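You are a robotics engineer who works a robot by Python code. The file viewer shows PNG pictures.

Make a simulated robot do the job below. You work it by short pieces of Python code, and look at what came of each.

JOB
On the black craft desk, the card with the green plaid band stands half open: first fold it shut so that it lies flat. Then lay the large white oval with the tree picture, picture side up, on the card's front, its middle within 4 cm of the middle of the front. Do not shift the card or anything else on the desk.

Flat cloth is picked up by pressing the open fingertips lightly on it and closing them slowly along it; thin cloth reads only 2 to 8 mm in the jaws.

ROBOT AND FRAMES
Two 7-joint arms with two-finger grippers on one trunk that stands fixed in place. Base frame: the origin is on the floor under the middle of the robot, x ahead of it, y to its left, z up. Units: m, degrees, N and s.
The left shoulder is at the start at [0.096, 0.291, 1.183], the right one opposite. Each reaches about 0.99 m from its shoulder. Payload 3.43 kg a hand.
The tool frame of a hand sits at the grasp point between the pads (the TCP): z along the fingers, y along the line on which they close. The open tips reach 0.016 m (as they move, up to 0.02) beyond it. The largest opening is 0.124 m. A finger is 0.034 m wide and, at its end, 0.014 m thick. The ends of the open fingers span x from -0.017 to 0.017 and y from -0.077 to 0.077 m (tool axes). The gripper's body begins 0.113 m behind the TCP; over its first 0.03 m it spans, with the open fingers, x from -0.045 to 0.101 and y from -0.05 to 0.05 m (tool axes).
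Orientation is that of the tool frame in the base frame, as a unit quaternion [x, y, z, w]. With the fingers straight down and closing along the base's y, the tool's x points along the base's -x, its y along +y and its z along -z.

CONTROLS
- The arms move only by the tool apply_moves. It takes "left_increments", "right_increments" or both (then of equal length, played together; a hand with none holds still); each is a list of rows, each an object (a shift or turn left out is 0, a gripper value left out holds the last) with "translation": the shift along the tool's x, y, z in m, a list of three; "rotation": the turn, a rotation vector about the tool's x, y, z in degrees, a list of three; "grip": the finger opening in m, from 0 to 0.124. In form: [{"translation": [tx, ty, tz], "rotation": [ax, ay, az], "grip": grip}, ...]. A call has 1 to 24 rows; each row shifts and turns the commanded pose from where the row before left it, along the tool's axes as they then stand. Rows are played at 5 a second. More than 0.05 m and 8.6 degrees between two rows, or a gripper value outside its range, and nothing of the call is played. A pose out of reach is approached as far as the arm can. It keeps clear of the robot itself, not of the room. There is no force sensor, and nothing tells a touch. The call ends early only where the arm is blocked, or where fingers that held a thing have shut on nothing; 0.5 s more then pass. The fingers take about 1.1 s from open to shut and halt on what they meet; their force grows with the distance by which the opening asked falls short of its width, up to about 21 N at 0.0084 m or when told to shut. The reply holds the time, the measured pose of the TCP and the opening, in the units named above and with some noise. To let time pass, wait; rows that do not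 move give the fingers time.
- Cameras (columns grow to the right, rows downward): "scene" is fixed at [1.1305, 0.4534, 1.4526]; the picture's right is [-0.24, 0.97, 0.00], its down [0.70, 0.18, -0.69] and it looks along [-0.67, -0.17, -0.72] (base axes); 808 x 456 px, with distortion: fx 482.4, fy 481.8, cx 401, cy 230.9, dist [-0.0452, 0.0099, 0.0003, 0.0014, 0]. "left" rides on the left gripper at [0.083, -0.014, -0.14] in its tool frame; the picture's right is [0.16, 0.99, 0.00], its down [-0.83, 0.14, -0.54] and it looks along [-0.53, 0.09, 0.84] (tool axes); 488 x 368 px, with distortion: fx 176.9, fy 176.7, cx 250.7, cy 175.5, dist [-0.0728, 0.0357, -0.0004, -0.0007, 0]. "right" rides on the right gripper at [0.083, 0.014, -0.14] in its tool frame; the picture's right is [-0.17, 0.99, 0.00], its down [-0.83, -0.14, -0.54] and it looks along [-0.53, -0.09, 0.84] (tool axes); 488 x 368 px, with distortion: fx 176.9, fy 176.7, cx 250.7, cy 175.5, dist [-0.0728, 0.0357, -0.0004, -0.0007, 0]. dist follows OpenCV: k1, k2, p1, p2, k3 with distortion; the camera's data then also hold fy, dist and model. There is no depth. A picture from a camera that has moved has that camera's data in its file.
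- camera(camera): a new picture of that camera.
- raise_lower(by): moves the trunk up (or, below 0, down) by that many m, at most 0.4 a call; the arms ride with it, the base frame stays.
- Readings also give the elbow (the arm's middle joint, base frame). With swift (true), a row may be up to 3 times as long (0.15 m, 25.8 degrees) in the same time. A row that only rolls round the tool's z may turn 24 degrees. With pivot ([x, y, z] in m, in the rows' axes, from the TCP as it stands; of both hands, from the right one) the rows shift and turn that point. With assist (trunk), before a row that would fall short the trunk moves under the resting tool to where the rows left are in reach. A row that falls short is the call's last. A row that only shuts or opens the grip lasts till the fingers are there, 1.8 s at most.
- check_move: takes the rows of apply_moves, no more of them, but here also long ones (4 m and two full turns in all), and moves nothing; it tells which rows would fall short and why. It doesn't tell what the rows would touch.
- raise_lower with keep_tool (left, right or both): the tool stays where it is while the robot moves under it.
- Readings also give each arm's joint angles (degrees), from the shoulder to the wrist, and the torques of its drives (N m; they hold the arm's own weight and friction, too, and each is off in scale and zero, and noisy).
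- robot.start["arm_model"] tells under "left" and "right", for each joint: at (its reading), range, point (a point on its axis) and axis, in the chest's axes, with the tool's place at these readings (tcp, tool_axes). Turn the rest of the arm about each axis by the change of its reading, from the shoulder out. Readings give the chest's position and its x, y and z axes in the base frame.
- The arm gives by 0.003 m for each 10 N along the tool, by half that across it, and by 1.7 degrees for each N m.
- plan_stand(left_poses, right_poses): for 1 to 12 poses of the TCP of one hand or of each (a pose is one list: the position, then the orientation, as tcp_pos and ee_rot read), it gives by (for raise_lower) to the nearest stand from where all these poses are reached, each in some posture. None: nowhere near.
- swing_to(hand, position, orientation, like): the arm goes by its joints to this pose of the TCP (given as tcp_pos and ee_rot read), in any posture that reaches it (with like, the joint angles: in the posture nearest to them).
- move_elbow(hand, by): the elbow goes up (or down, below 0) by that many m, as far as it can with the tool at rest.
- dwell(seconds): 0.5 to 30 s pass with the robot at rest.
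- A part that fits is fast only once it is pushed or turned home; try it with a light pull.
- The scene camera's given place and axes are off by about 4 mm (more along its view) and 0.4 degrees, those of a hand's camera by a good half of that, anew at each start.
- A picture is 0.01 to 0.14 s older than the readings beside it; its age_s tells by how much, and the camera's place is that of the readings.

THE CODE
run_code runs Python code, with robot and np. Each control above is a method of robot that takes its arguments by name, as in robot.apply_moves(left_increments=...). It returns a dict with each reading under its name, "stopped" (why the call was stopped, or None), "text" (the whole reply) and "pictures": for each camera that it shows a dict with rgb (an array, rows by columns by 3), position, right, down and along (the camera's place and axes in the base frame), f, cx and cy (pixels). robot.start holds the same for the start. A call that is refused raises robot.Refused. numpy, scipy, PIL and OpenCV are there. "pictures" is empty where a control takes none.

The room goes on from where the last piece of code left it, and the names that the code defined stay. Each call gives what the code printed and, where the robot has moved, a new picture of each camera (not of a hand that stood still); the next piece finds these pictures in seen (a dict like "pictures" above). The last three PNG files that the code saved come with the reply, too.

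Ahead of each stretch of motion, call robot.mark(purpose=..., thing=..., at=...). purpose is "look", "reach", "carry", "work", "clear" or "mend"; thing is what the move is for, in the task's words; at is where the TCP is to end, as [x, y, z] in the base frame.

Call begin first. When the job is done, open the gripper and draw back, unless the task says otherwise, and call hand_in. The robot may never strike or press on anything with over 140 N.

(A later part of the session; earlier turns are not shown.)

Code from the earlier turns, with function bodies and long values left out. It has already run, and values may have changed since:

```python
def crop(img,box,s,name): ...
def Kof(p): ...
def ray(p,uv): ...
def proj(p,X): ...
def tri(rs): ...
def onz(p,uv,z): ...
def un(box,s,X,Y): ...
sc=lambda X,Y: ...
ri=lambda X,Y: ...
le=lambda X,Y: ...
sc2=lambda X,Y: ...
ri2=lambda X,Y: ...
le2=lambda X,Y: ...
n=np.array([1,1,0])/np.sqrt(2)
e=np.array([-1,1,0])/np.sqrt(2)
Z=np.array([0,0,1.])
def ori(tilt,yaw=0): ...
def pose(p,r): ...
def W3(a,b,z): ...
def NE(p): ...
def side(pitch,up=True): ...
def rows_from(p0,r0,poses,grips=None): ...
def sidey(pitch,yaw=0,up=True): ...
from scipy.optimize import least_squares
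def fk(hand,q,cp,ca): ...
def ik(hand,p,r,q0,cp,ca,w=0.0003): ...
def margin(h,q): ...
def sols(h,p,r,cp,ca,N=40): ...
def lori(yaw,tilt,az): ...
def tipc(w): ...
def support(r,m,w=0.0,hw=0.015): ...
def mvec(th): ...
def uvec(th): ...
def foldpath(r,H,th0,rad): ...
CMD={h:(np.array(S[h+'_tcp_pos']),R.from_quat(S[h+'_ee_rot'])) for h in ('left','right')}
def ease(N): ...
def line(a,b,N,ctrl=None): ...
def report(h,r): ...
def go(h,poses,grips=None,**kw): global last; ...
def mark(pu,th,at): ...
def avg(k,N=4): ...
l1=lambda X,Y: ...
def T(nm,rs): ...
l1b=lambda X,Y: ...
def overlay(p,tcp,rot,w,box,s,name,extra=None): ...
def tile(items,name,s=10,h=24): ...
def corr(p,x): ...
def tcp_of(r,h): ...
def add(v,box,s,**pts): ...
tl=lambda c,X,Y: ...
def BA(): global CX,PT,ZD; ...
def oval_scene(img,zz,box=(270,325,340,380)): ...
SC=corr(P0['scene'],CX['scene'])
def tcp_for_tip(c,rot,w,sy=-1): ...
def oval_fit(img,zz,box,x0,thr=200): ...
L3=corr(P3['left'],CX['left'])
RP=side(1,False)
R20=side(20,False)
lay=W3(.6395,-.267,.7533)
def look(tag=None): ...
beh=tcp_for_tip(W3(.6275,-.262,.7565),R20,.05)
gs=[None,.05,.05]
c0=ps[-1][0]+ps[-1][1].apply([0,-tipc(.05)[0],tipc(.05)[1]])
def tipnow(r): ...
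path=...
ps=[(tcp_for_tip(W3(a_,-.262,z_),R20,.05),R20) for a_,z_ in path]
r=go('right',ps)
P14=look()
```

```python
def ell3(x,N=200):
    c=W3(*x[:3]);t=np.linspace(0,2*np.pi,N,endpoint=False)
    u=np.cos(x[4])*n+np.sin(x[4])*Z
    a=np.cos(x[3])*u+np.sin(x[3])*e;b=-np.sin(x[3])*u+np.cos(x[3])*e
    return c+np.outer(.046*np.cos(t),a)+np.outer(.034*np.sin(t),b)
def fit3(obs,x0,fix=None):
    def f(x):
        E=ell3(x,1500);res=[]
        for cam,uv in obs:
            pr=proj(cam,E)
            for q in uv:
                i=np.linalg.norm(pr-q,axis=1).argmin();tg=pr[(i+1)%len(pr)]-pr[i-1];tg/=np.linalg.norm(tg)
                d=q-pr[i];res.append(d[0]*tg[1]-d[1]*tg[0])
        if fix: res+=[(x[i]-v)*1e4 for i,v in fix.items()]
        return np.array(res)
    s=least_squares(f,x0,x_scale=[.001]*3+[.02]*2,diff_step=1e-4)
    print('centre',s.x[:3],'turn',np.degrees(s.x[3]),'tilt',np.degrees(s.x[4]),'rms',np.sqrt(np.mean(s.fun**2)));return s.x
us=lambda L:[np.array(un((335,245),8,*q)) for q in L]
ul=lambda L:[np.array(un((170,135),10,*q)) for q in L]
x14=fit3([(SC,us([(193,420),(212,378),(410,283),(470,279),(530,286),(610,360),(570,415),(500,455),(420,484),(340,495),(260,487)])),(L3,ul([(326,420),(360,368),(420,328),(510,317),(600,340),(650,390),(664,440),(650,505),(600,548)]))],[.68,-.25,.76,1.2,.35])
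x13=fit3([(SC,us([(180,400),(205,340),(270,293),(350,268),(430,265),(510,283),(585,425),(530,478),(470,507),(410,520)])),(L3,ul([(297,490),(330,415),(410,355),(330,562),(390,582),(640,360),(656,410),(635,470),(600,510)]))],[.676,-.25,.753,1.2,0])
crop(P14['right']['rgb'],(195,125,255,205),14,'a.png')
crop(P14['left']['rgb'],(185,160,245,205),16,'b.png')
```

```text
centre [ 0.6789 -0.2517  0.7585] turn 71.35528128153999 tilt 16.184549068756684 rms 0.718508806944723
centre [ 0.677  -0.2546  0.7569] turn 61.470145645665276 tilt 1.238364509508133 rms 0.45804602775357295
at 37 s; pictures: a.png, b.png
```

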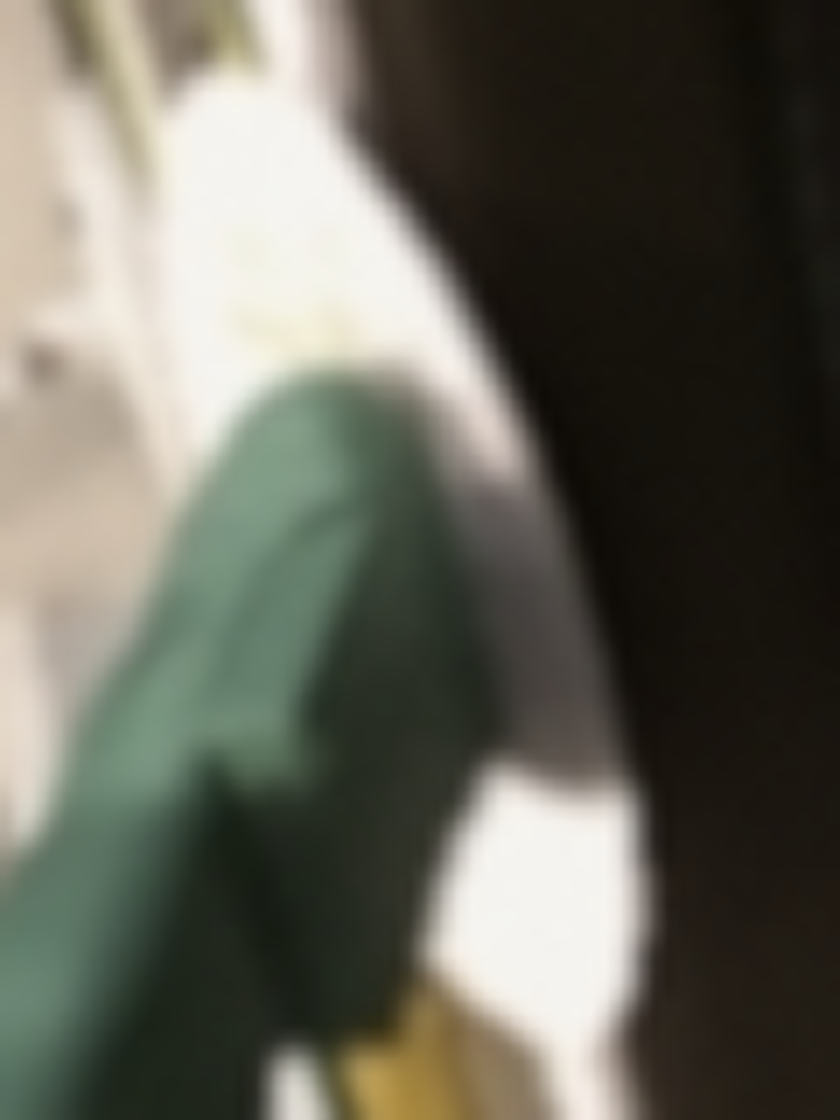

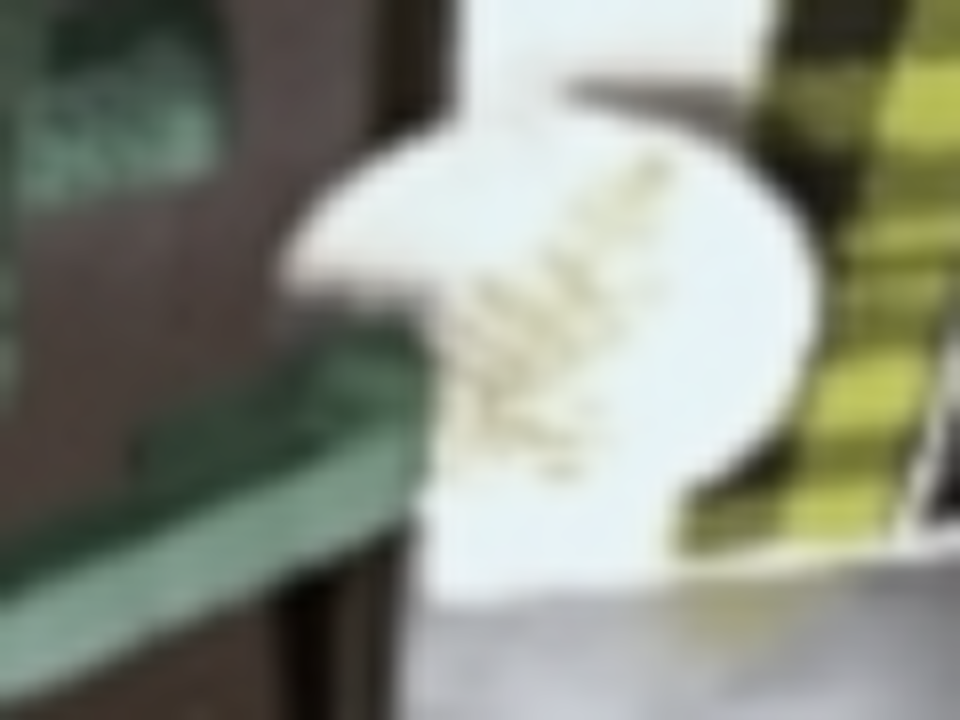

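```python
path=[(.6582,.760),(.6585,.7615),(.6585,.7635),(.658,.7665),(.657,.768)]
ps=[(tcp_for_tip(W3(a_,-.262,z_),R20,.05),R20) for a_,z_ in path]
mark('mend','let the tilted oval settle on the card',ps[-1][0])
r=go('right',ps);r15=r
print(tipnow(r))
P15=look()
```

```text
right stopped None NE [ 0.6342 -0.2624  0.744 ] err mm [ 0.2346 -0.4073  1.6713] rot err [-0.11 -0.17 -0.25] w 0.05
 q [88.3, -4.3, -71.6, 99.1, 3.8, -58.4, -49.0] tau [18.27, -10.29, 5.24, 6.77, 1.27, 1.05, 0.03] chest [0.1325, -0.0007, 0.9884]
(array([ 0.6572, -0.2624,  0.7697]), array([ 0.6354, -0.2625,  0.7095]))
at 39 s; pictures: scene, right, a.png, b.png, c.png
```

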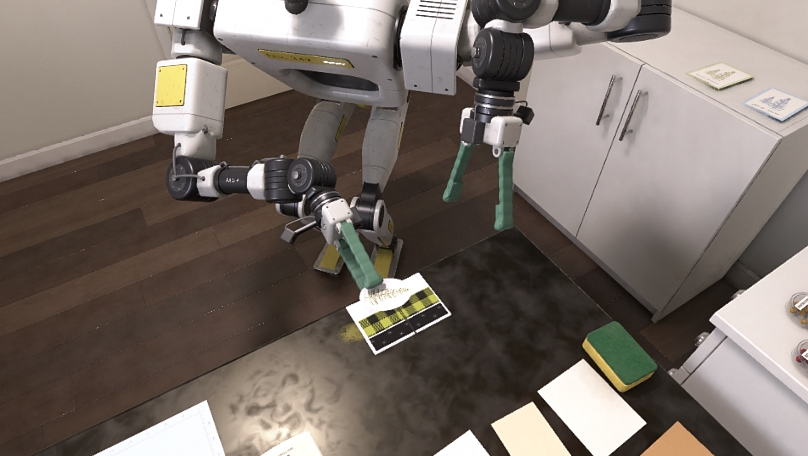

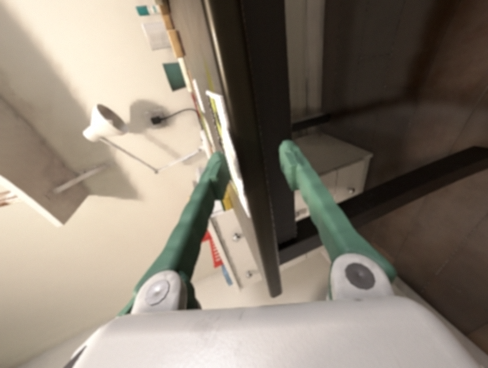

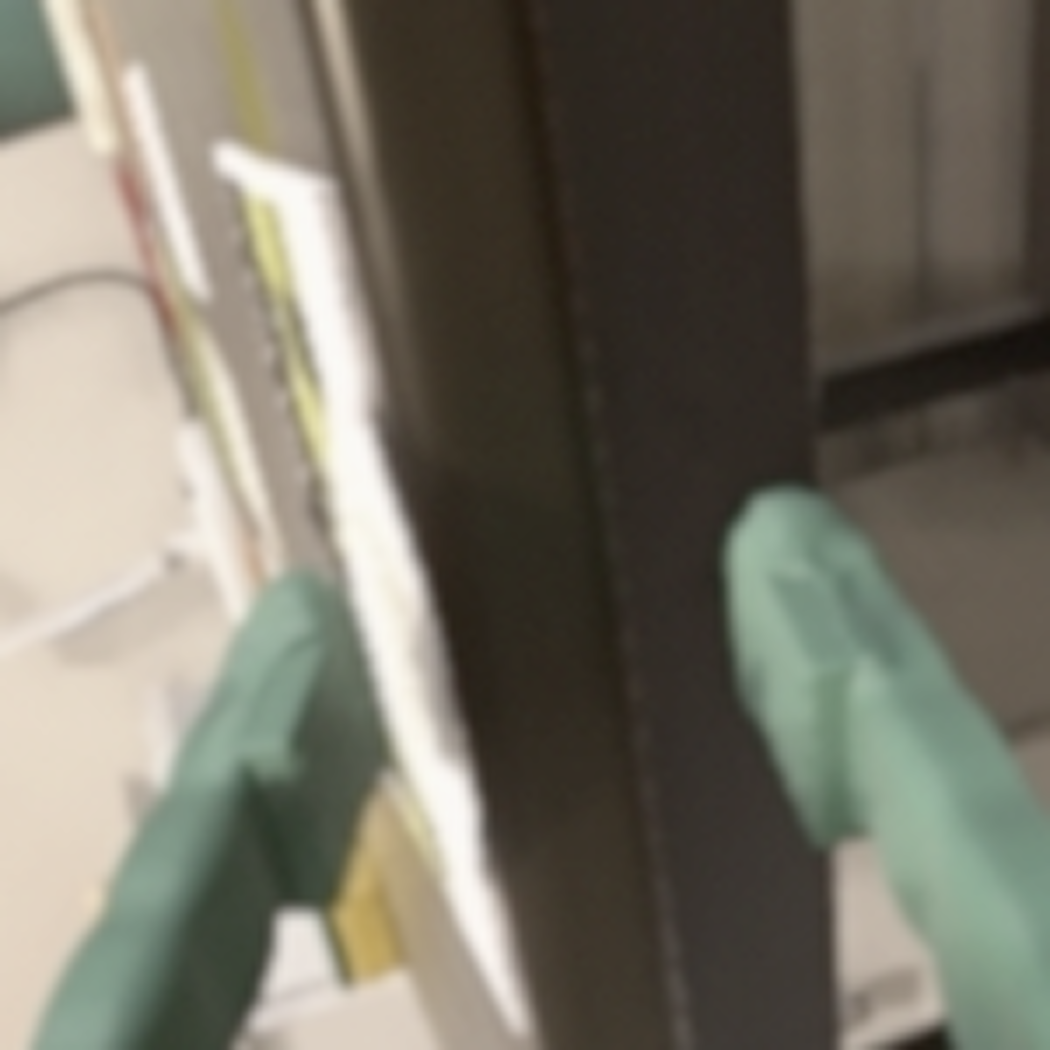

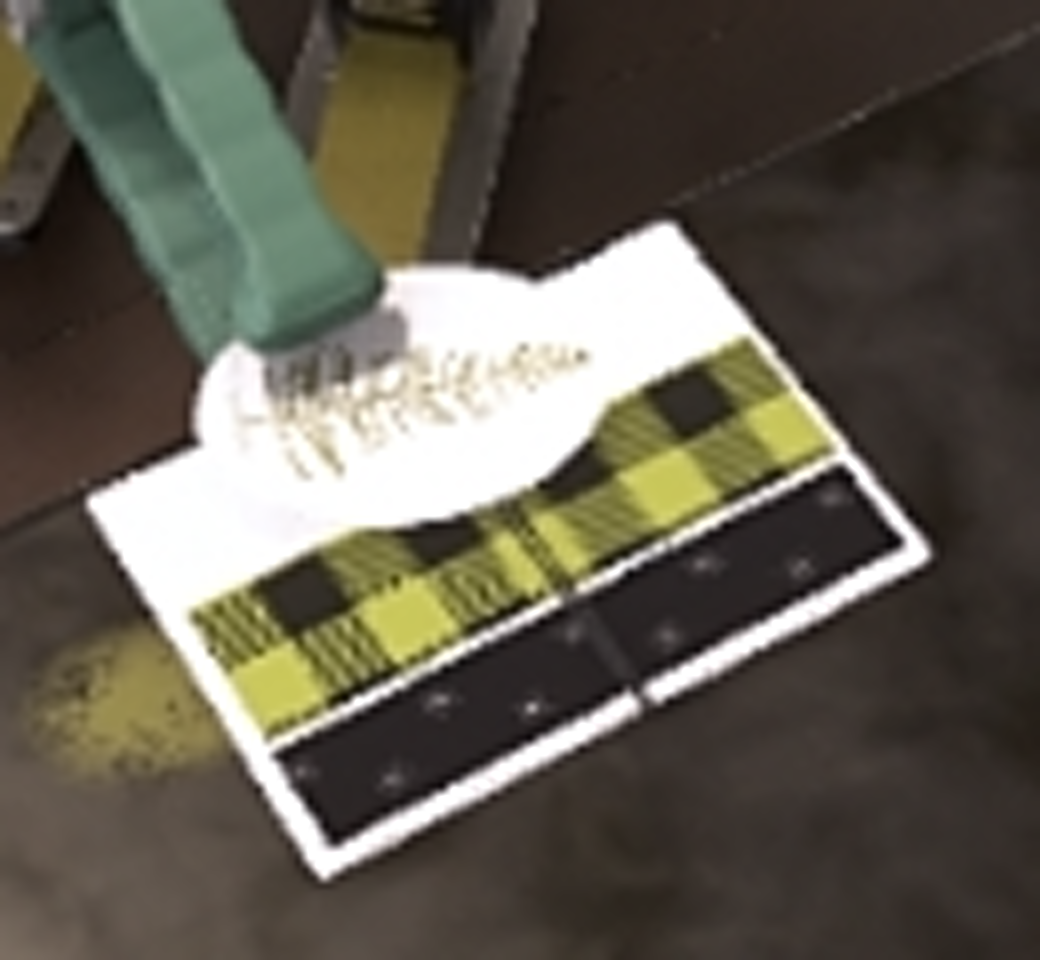

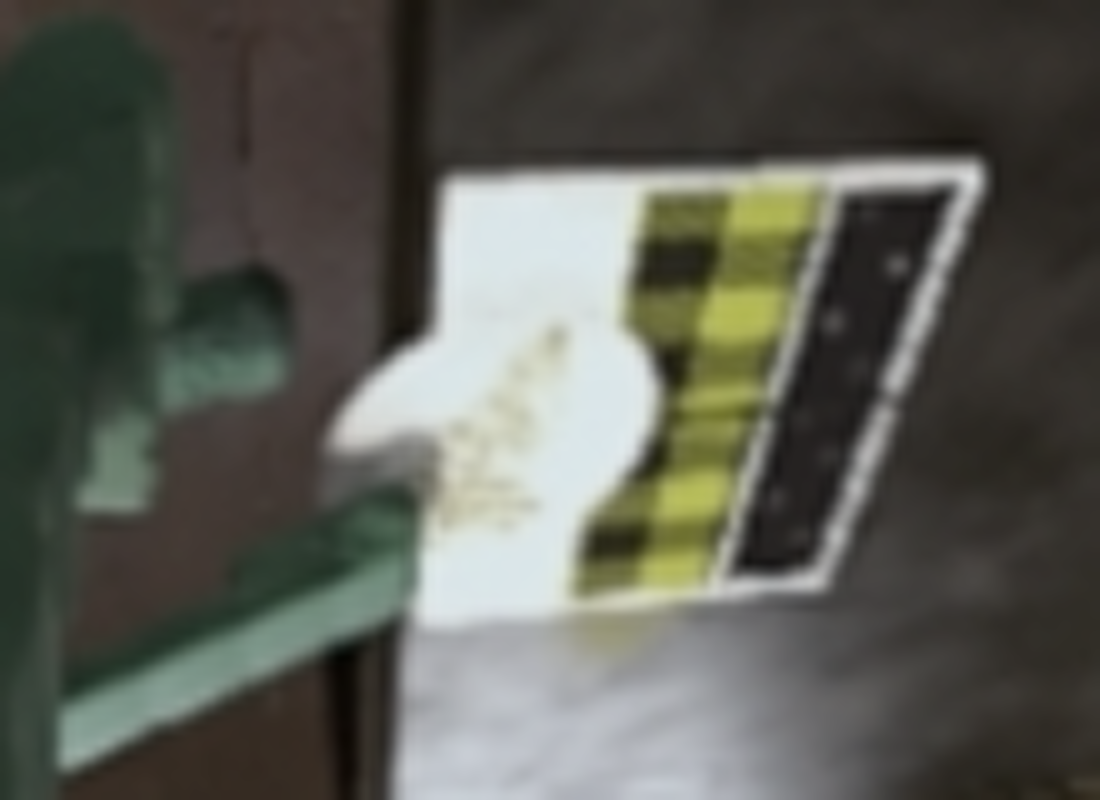

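```python
x15=fit3([(SC,us([(194,415),(215,355),(410,266),(470,267),(520,277),(597,420),(545,470),(480,505),(420,523),(370,528)])),(L3,ul([(322,460),(350,400),(420,342),(640,345),(664,400),(645,460),(600,505)]))],[.679,-.25,.753,1.2,0],{2:.753,4:0})
R14=side(14,False)
ps=[(tcp_for_tip(W3(a_,-.261,z_),R20,.05),R20) for a_,z_ in [(.652,.768),(.641,.768),(.627,.766)]]
print(NE(ps[-1][0]+R20.apply([0,-.07,.009])))
for cn,cz,pt in [(.632,.793,19),(.629,.781,17.5),(.628,.769,16),(.628,.759,15),(.629,.753,14.3),(.630,.751,14)]:
    ps.append((tcp_for_tip(W3(cn,-.258,cz),side(pt,False),.126),side(pt,False)))
fut=[(tcp_for_tip(W3(.65,-.258,.751),R14,.126),R14),(tcp_for_tip(W3(.661,-.258,.759),R14,.126),R14)]
ck=robot.check_move(right_increments=rows_from(*CMD['right'],ps+fut))['text'];print(ck)
if 'every row' in ck:
    mark('mend',"get behind the oval's rim again",ps[-1][0])
    r=go('right',ps,[.124]*len(ps));r16=r
    print(tipnow(r))
    P16=look()
    crop((255*(P16['right']['rgb']/255.)**.7).astype(np.uint8),(140,110,240,230),9,'a.png')
```

```text
centre [ 0.6785 -0.2527  0.753 ] turn 72.73603478282259 tilt 9.823253651871702e-06 rms 1.0362287412029698
[ 0.6364 -0.261   0.803 ]
every row is in reach
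right stopped None NE [ 0.6037 -0.2592  0.685 ] err mm [-0.616  -1.1546 -0.2715] rot err [-0.22  0.08 -0.08] w 0.1239
 q [87.7, 1.6, -86.9, 99.6, 25.3, -48.0, -54.3] tau [17.58, -9.92, 6.51, 6.15, 1.0, 1.06, 0.19] chest [0.1326, -0.0007, 0.9881]
(array([ 0.6296, -0.2591,  0.7496]), array([ 0.5958, -0.2593,  0.6159]))
at 41 s; pictures: scene, right, b.png, c.png, a.png
```

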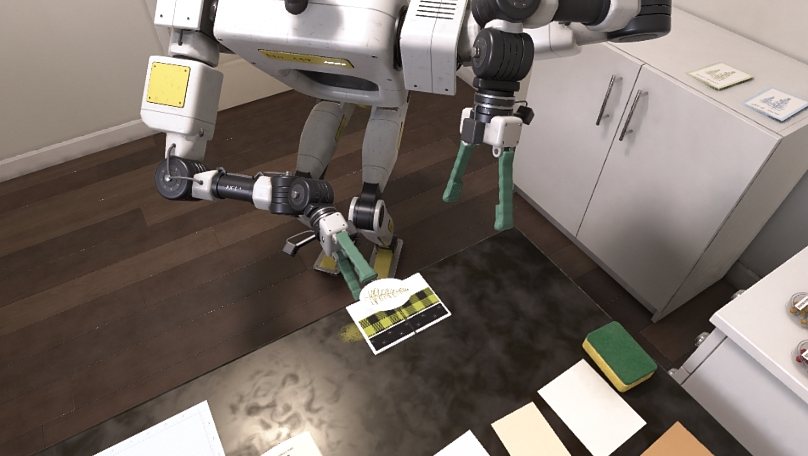

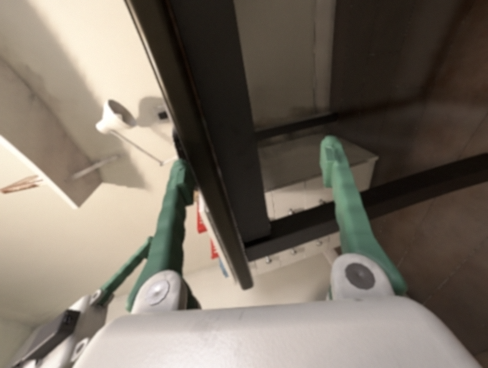

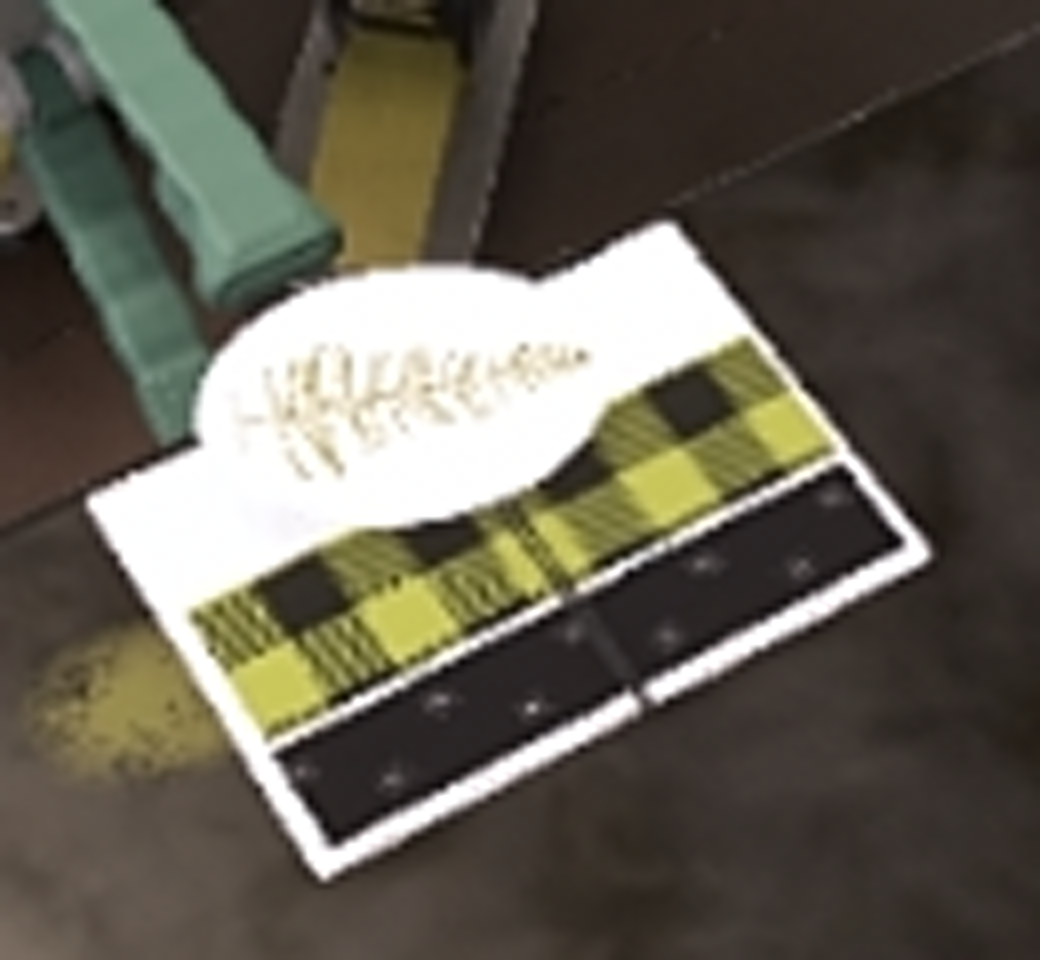

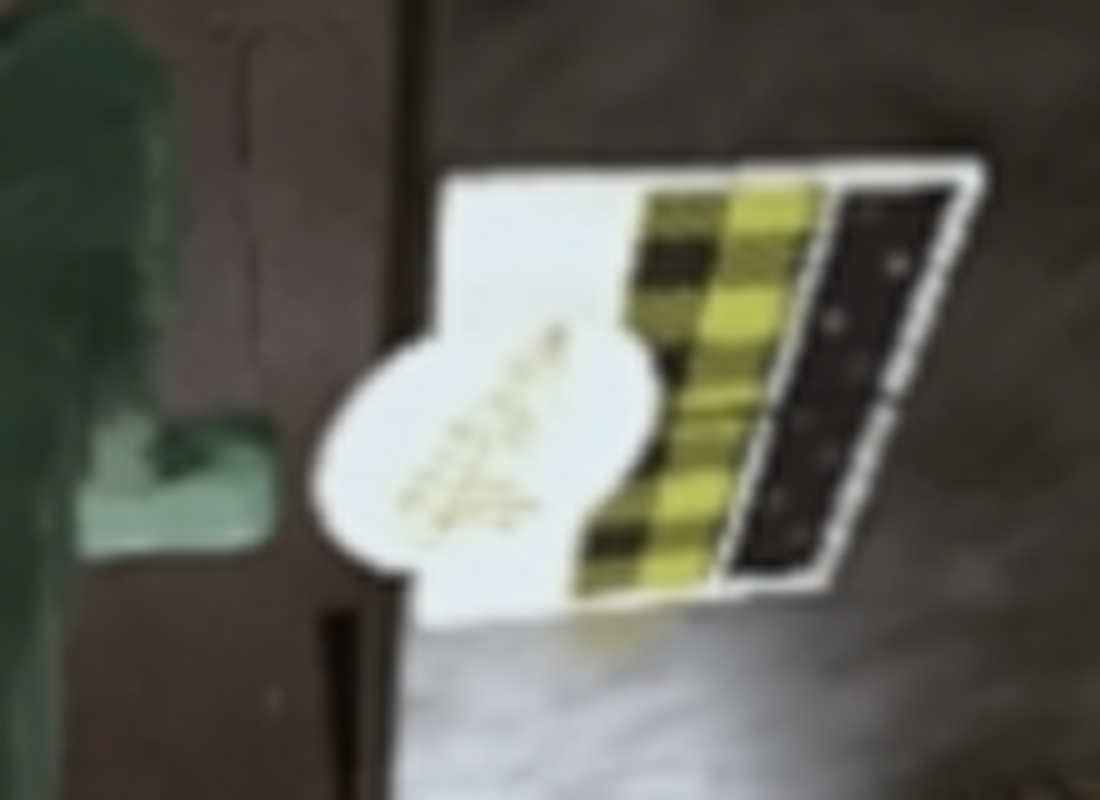

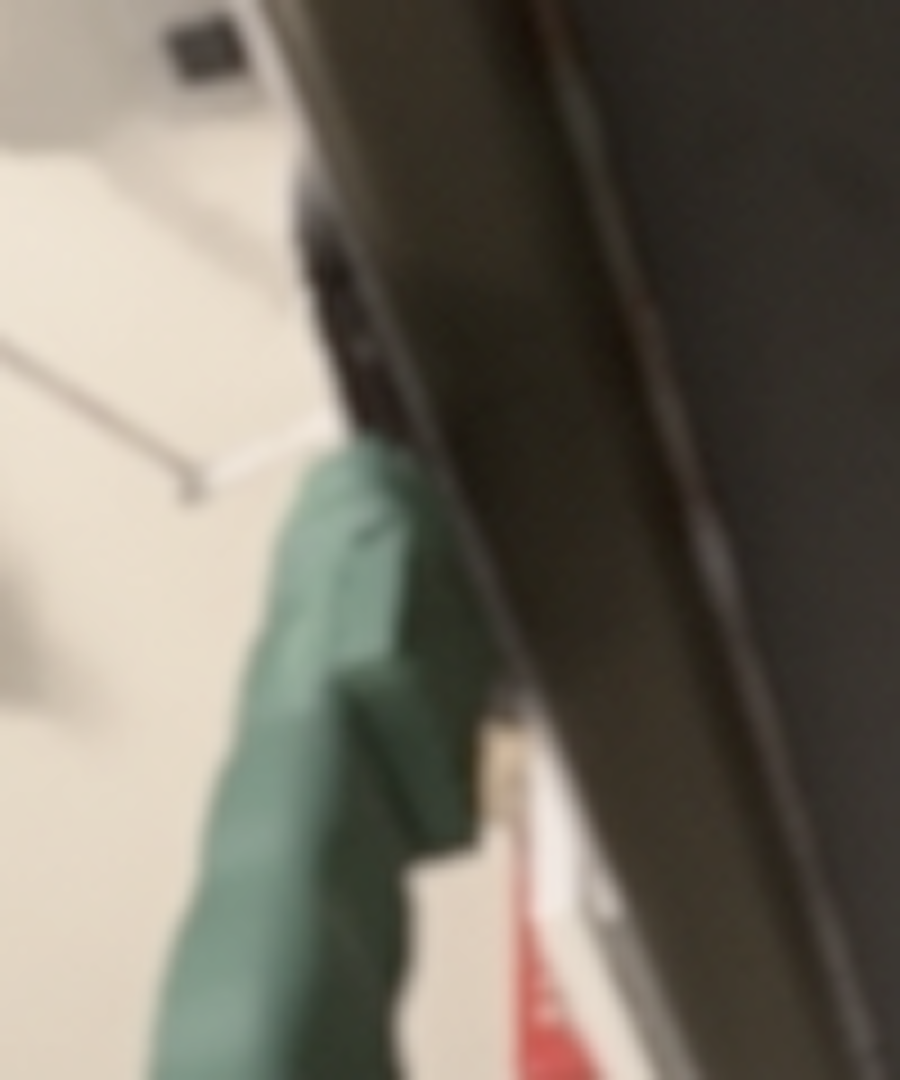

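```python
path=[(.632,.7515),(.635,.7517),(.638,.7517),(.641,.7517),(.644,.7517),(.647,.7517),(.649,.7517),(.650,.7517)]
ps=[(tcp_for_tip(W3(a_,-.258,z_),R14,.126),R14) for a_,z_ in path]
mark('work',"nudge the oval toward the middle of the card's front",ps[-1][0])
r=go('right',ps);r17=r
print(tipnow(r))
P17=look()
crop((255*(P17['right']['rgb']/255.)**.7).astype(np.uint8),(140,110,240,230),9,'a.png')
```

```text
right stopped None NE [ 0.6248 -0.2587  0.688 ] err mm [ 0.5265 -0.6597  2.0285] rot err [-0.19  0.15 -0.16] w 0.1239
 q [88.2, -0.5, -85.2, 95.9, 22.4, -46.7, -52.5] tau [17.84, -10.02, 7.15, 6.87, 1.11, 0.96, 0.04] chest [0.1327, -0.0006, 0.9881]
(array([ 0.6508, -0.2587,  0.7525]), array([ 0.6169, -0.2587,  0.6189]))
at 43 s; pictures: scene, right, b.png, c.png, a.png
```

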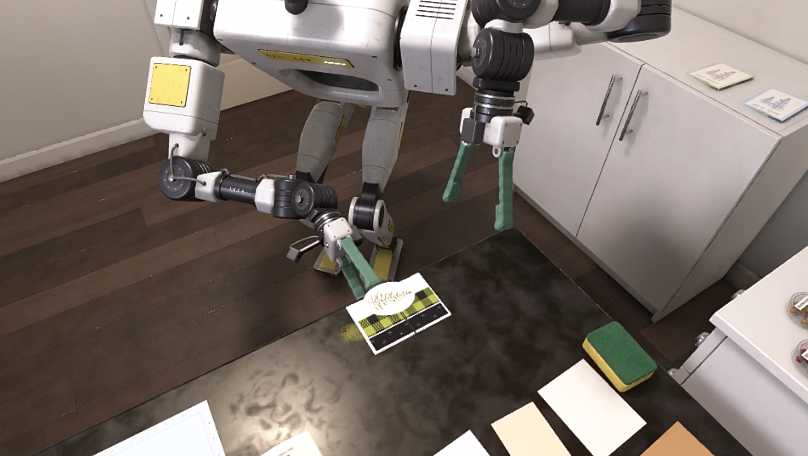

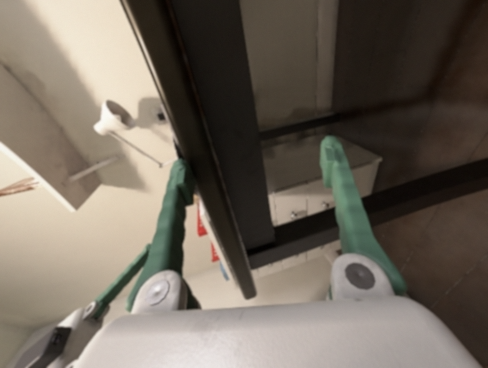

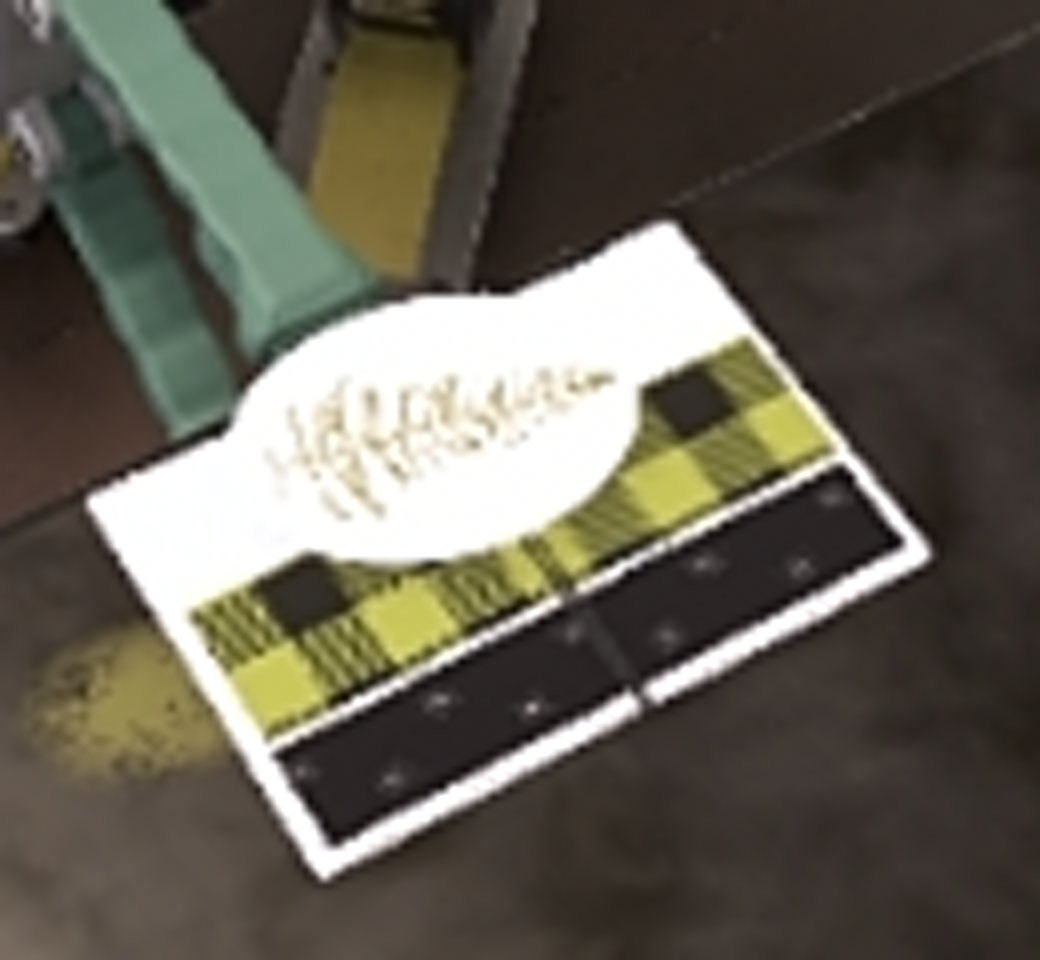

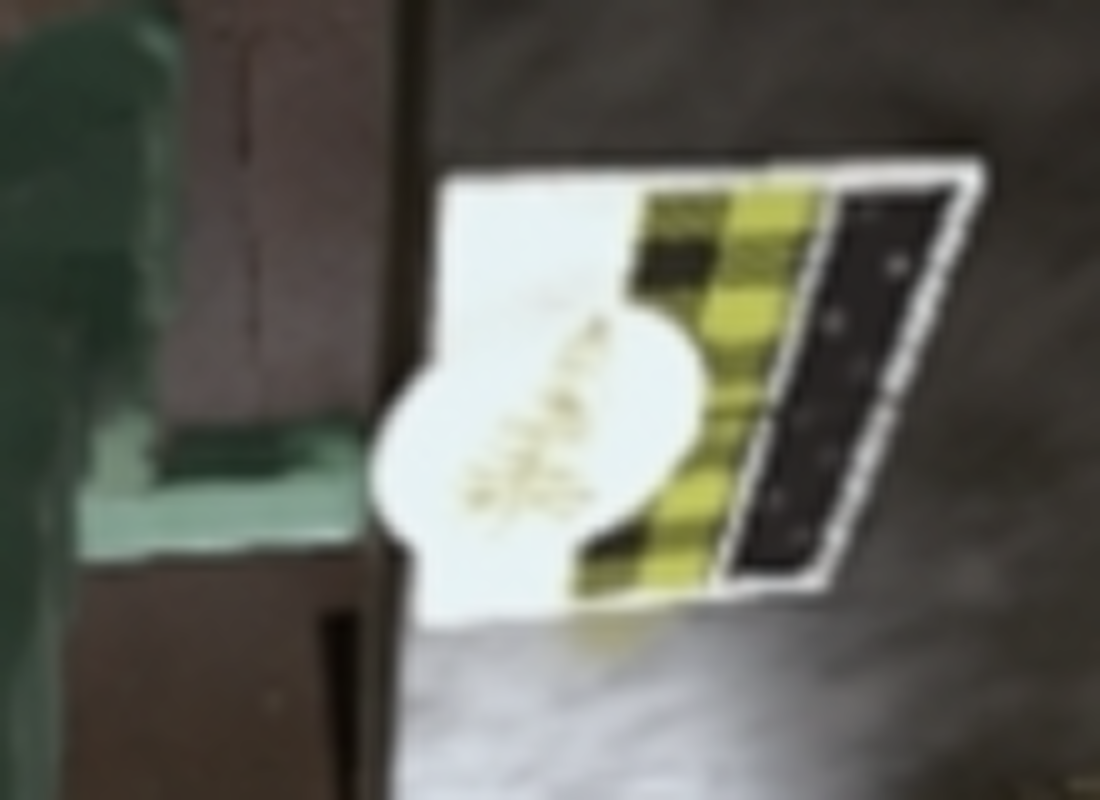

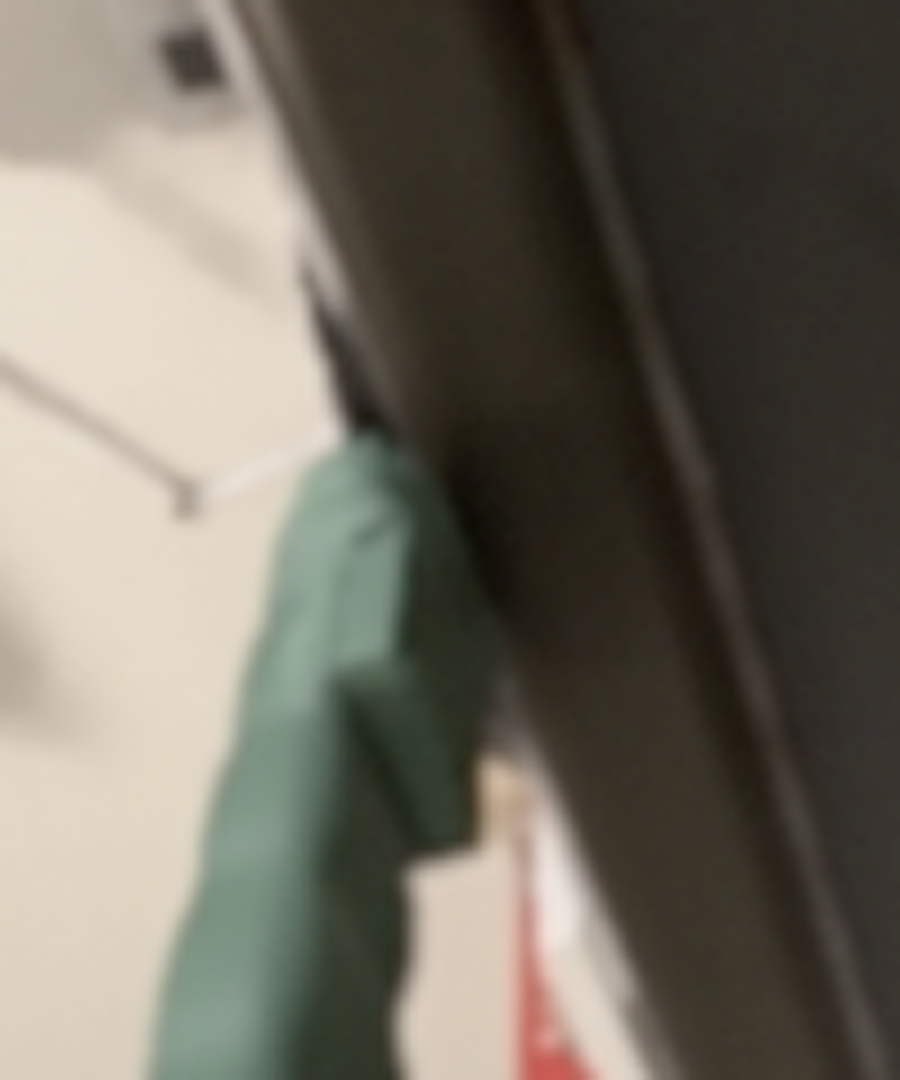

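```python
x17=fit3([(SC,us([(232,412),(270,360),(340,315),(420,295),(490,294),(640,405),(610,465),(550,515),(480,550),(400,566),(340,560)])),(L3,ul([(370,470),(390,408),(425,367),(395,533),(660,312),(700,350),(708,395),(680,465),(620,520)]))],[.69,-.25,.753,1.3,0],{2:.753,4:0})
path=[(.651,.7535),(.6525,.7555),(.6545,.757),(.657,.758),(.6598,.758),(.662,.758)]
ps=[(tcp_for_tip(W3(a_,-.258,z_),R14,.126),R14) for a_,z_ in path]
mark('work',"nudge the oval toward the middle of the card's front",ps[-1][0])
r=go('right',ps);r18=r
print(tipnow(r))
P18=look()
crop((255*(P18['right']['rgb']/255.)**.7).astype(np.uint8),(140,110,240,230),9,'a.png')
```

```text
centre [ 0.6889 -0.2515  0.753 ] turn 73.92241392028923 tilt -3.880313124201148e-06 rms 0.9907444020724147
right stopped None NE [ 0.6351 -0.2589  0.6927] err mm [-1.1498 -0.9425  0.4285] rot err [-0.19  0.15 -0.16] w 0.1239
 q [88.8, -1.7, -83.9, 94.1, 20.5, -46.4, -51.6] tau [18.37, -10.03, 6.23, 6.95, 1.12, 0.84, 0.1] chest [0.1326, -0.0007, 0.9881]
(array([ 0.6611, -0.259 ,  0.7572]), array([ 0.6272, -0.259 ,  0.6236]))
at 44 s; pictures: scene, right, b.png, c.png, a.png
```

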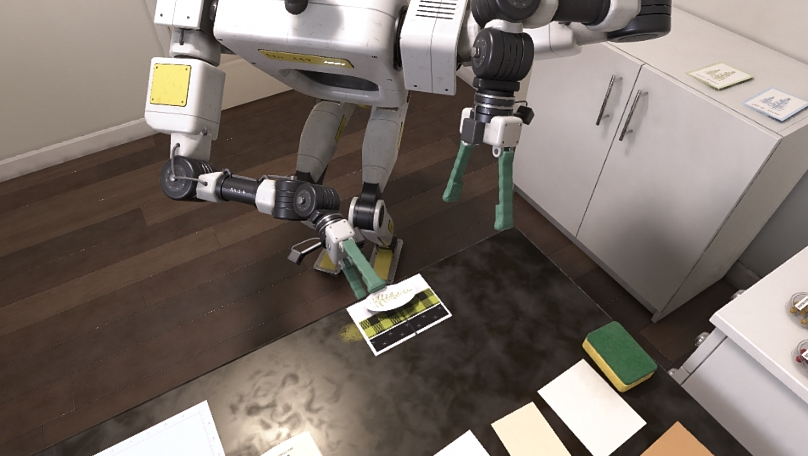

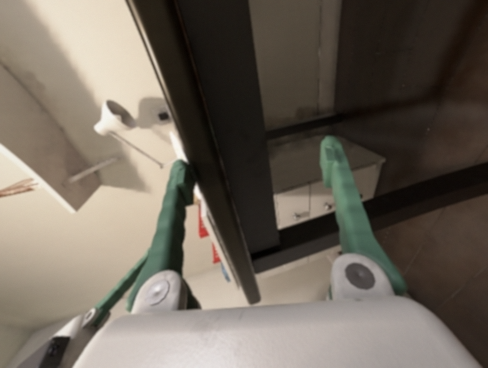

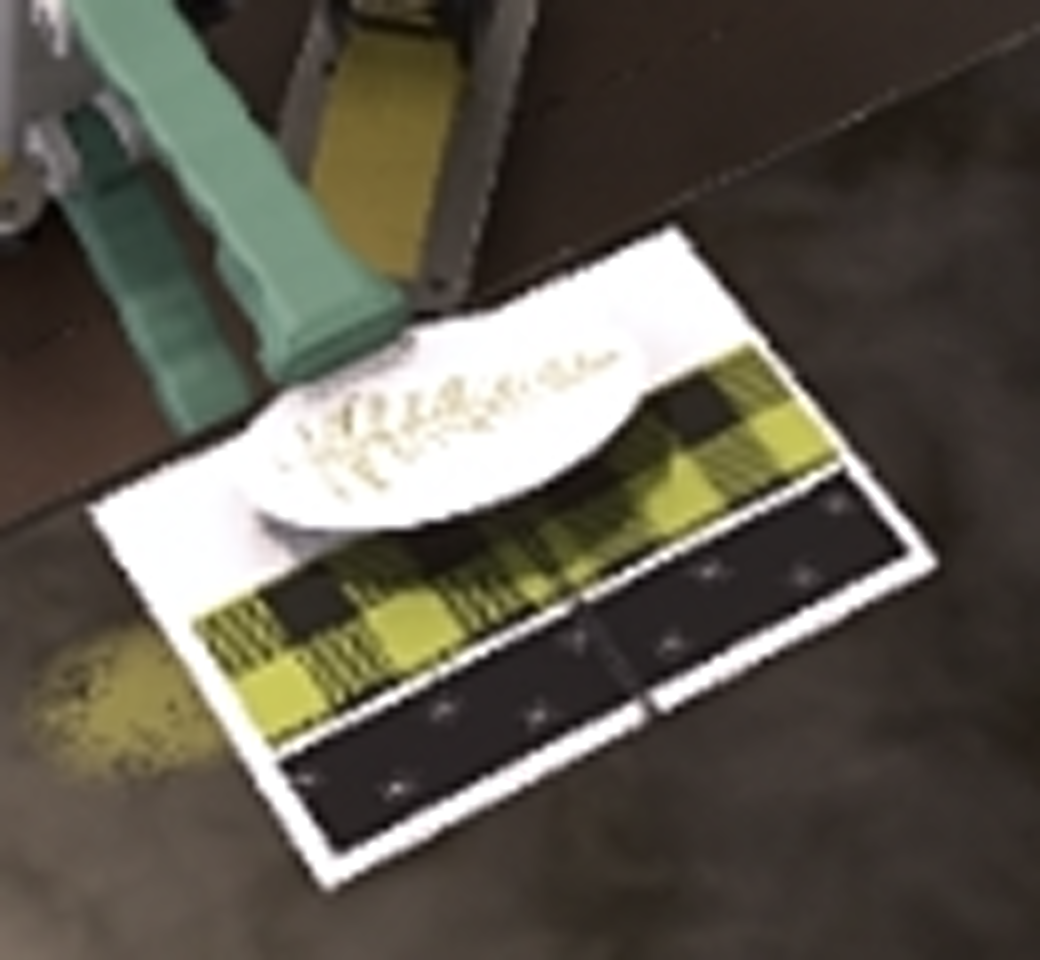

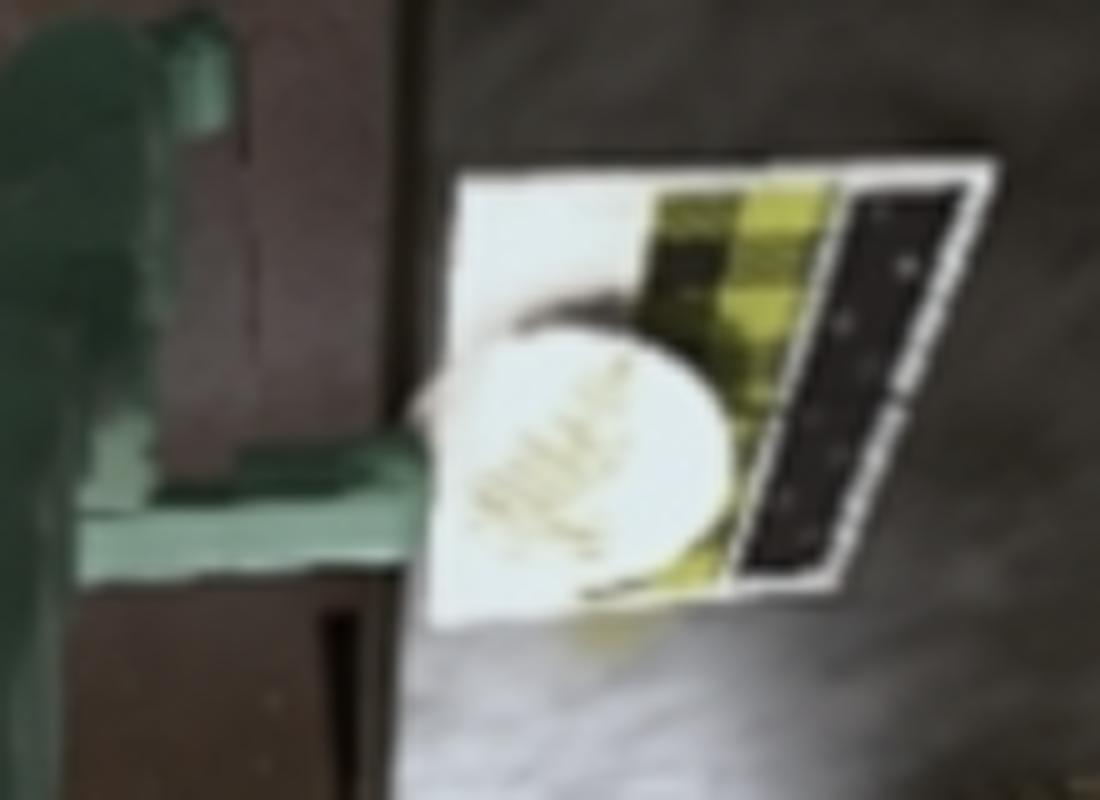

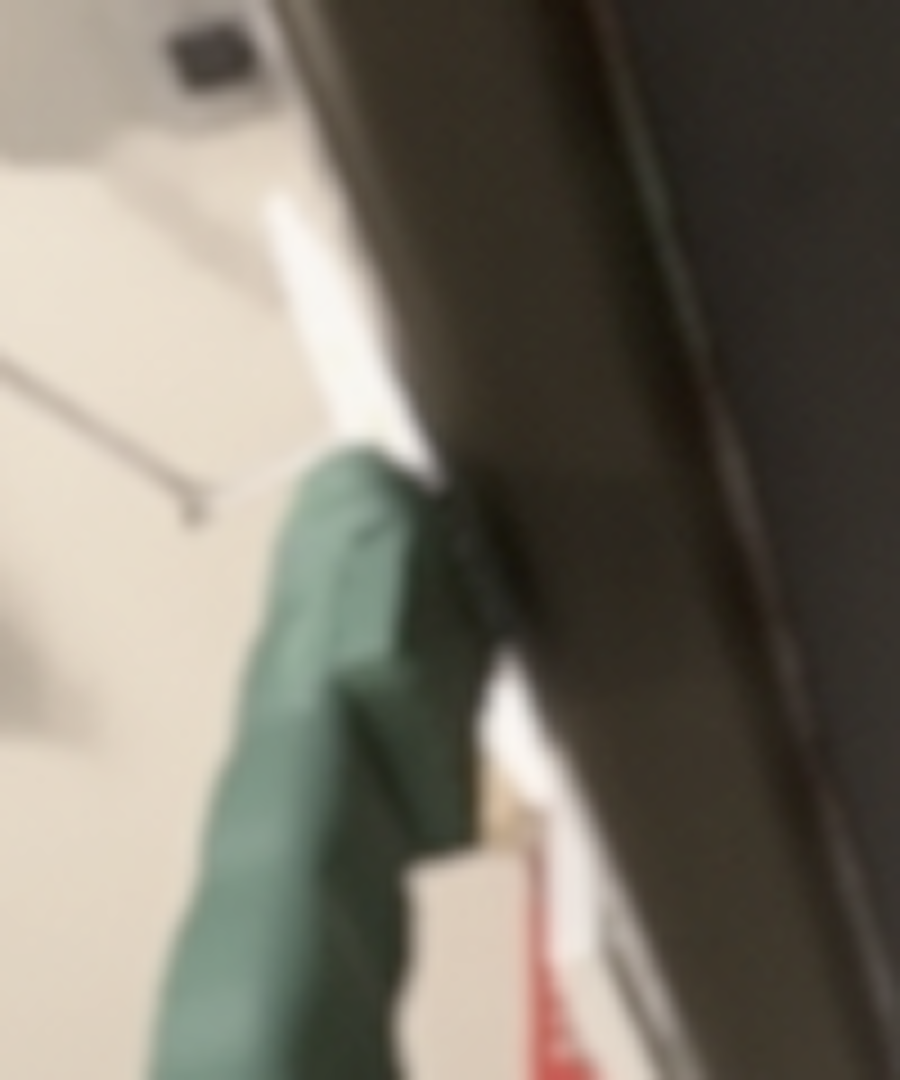

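```python
path=[(.6613,.759),(.6612,.760),(.661,.761),(.661,.7625),(.661,.765),(.660,.769),(.658,.773)]
ps=[(tcp_for_tip(W3(a_,-.258,z_),R14,.126),R14) for a_,z_ in path]
mark('mend','let the tilted oval settle on the card',ps[-1][0])
r=go('right',ps);r19=r
print(tipnow(r))
P19=look()
```

```text
right stopped None NE [ 0.6335 -0.261   0.707 ] err mm [ 1.2239 -2.9931 -0.2715] rot err [-0.24  0.27 -0.12] w 0.1239
 q [89.3, -1.4, -82.7, 96.2, 19.3, -48.5, -51.6] tau [18.87, -9.76, 6.83, 6.71, 1.23, 0.92, 0.03] chest [0.1326, -0.0007, 0.9881]
(array([ 0.6596, -0.2611,  0.7715]), array([ 0.6254, -0.261 ,  0.6379]))
at 46 s; pictures: scene, right, a.png, b.png, c.png
```

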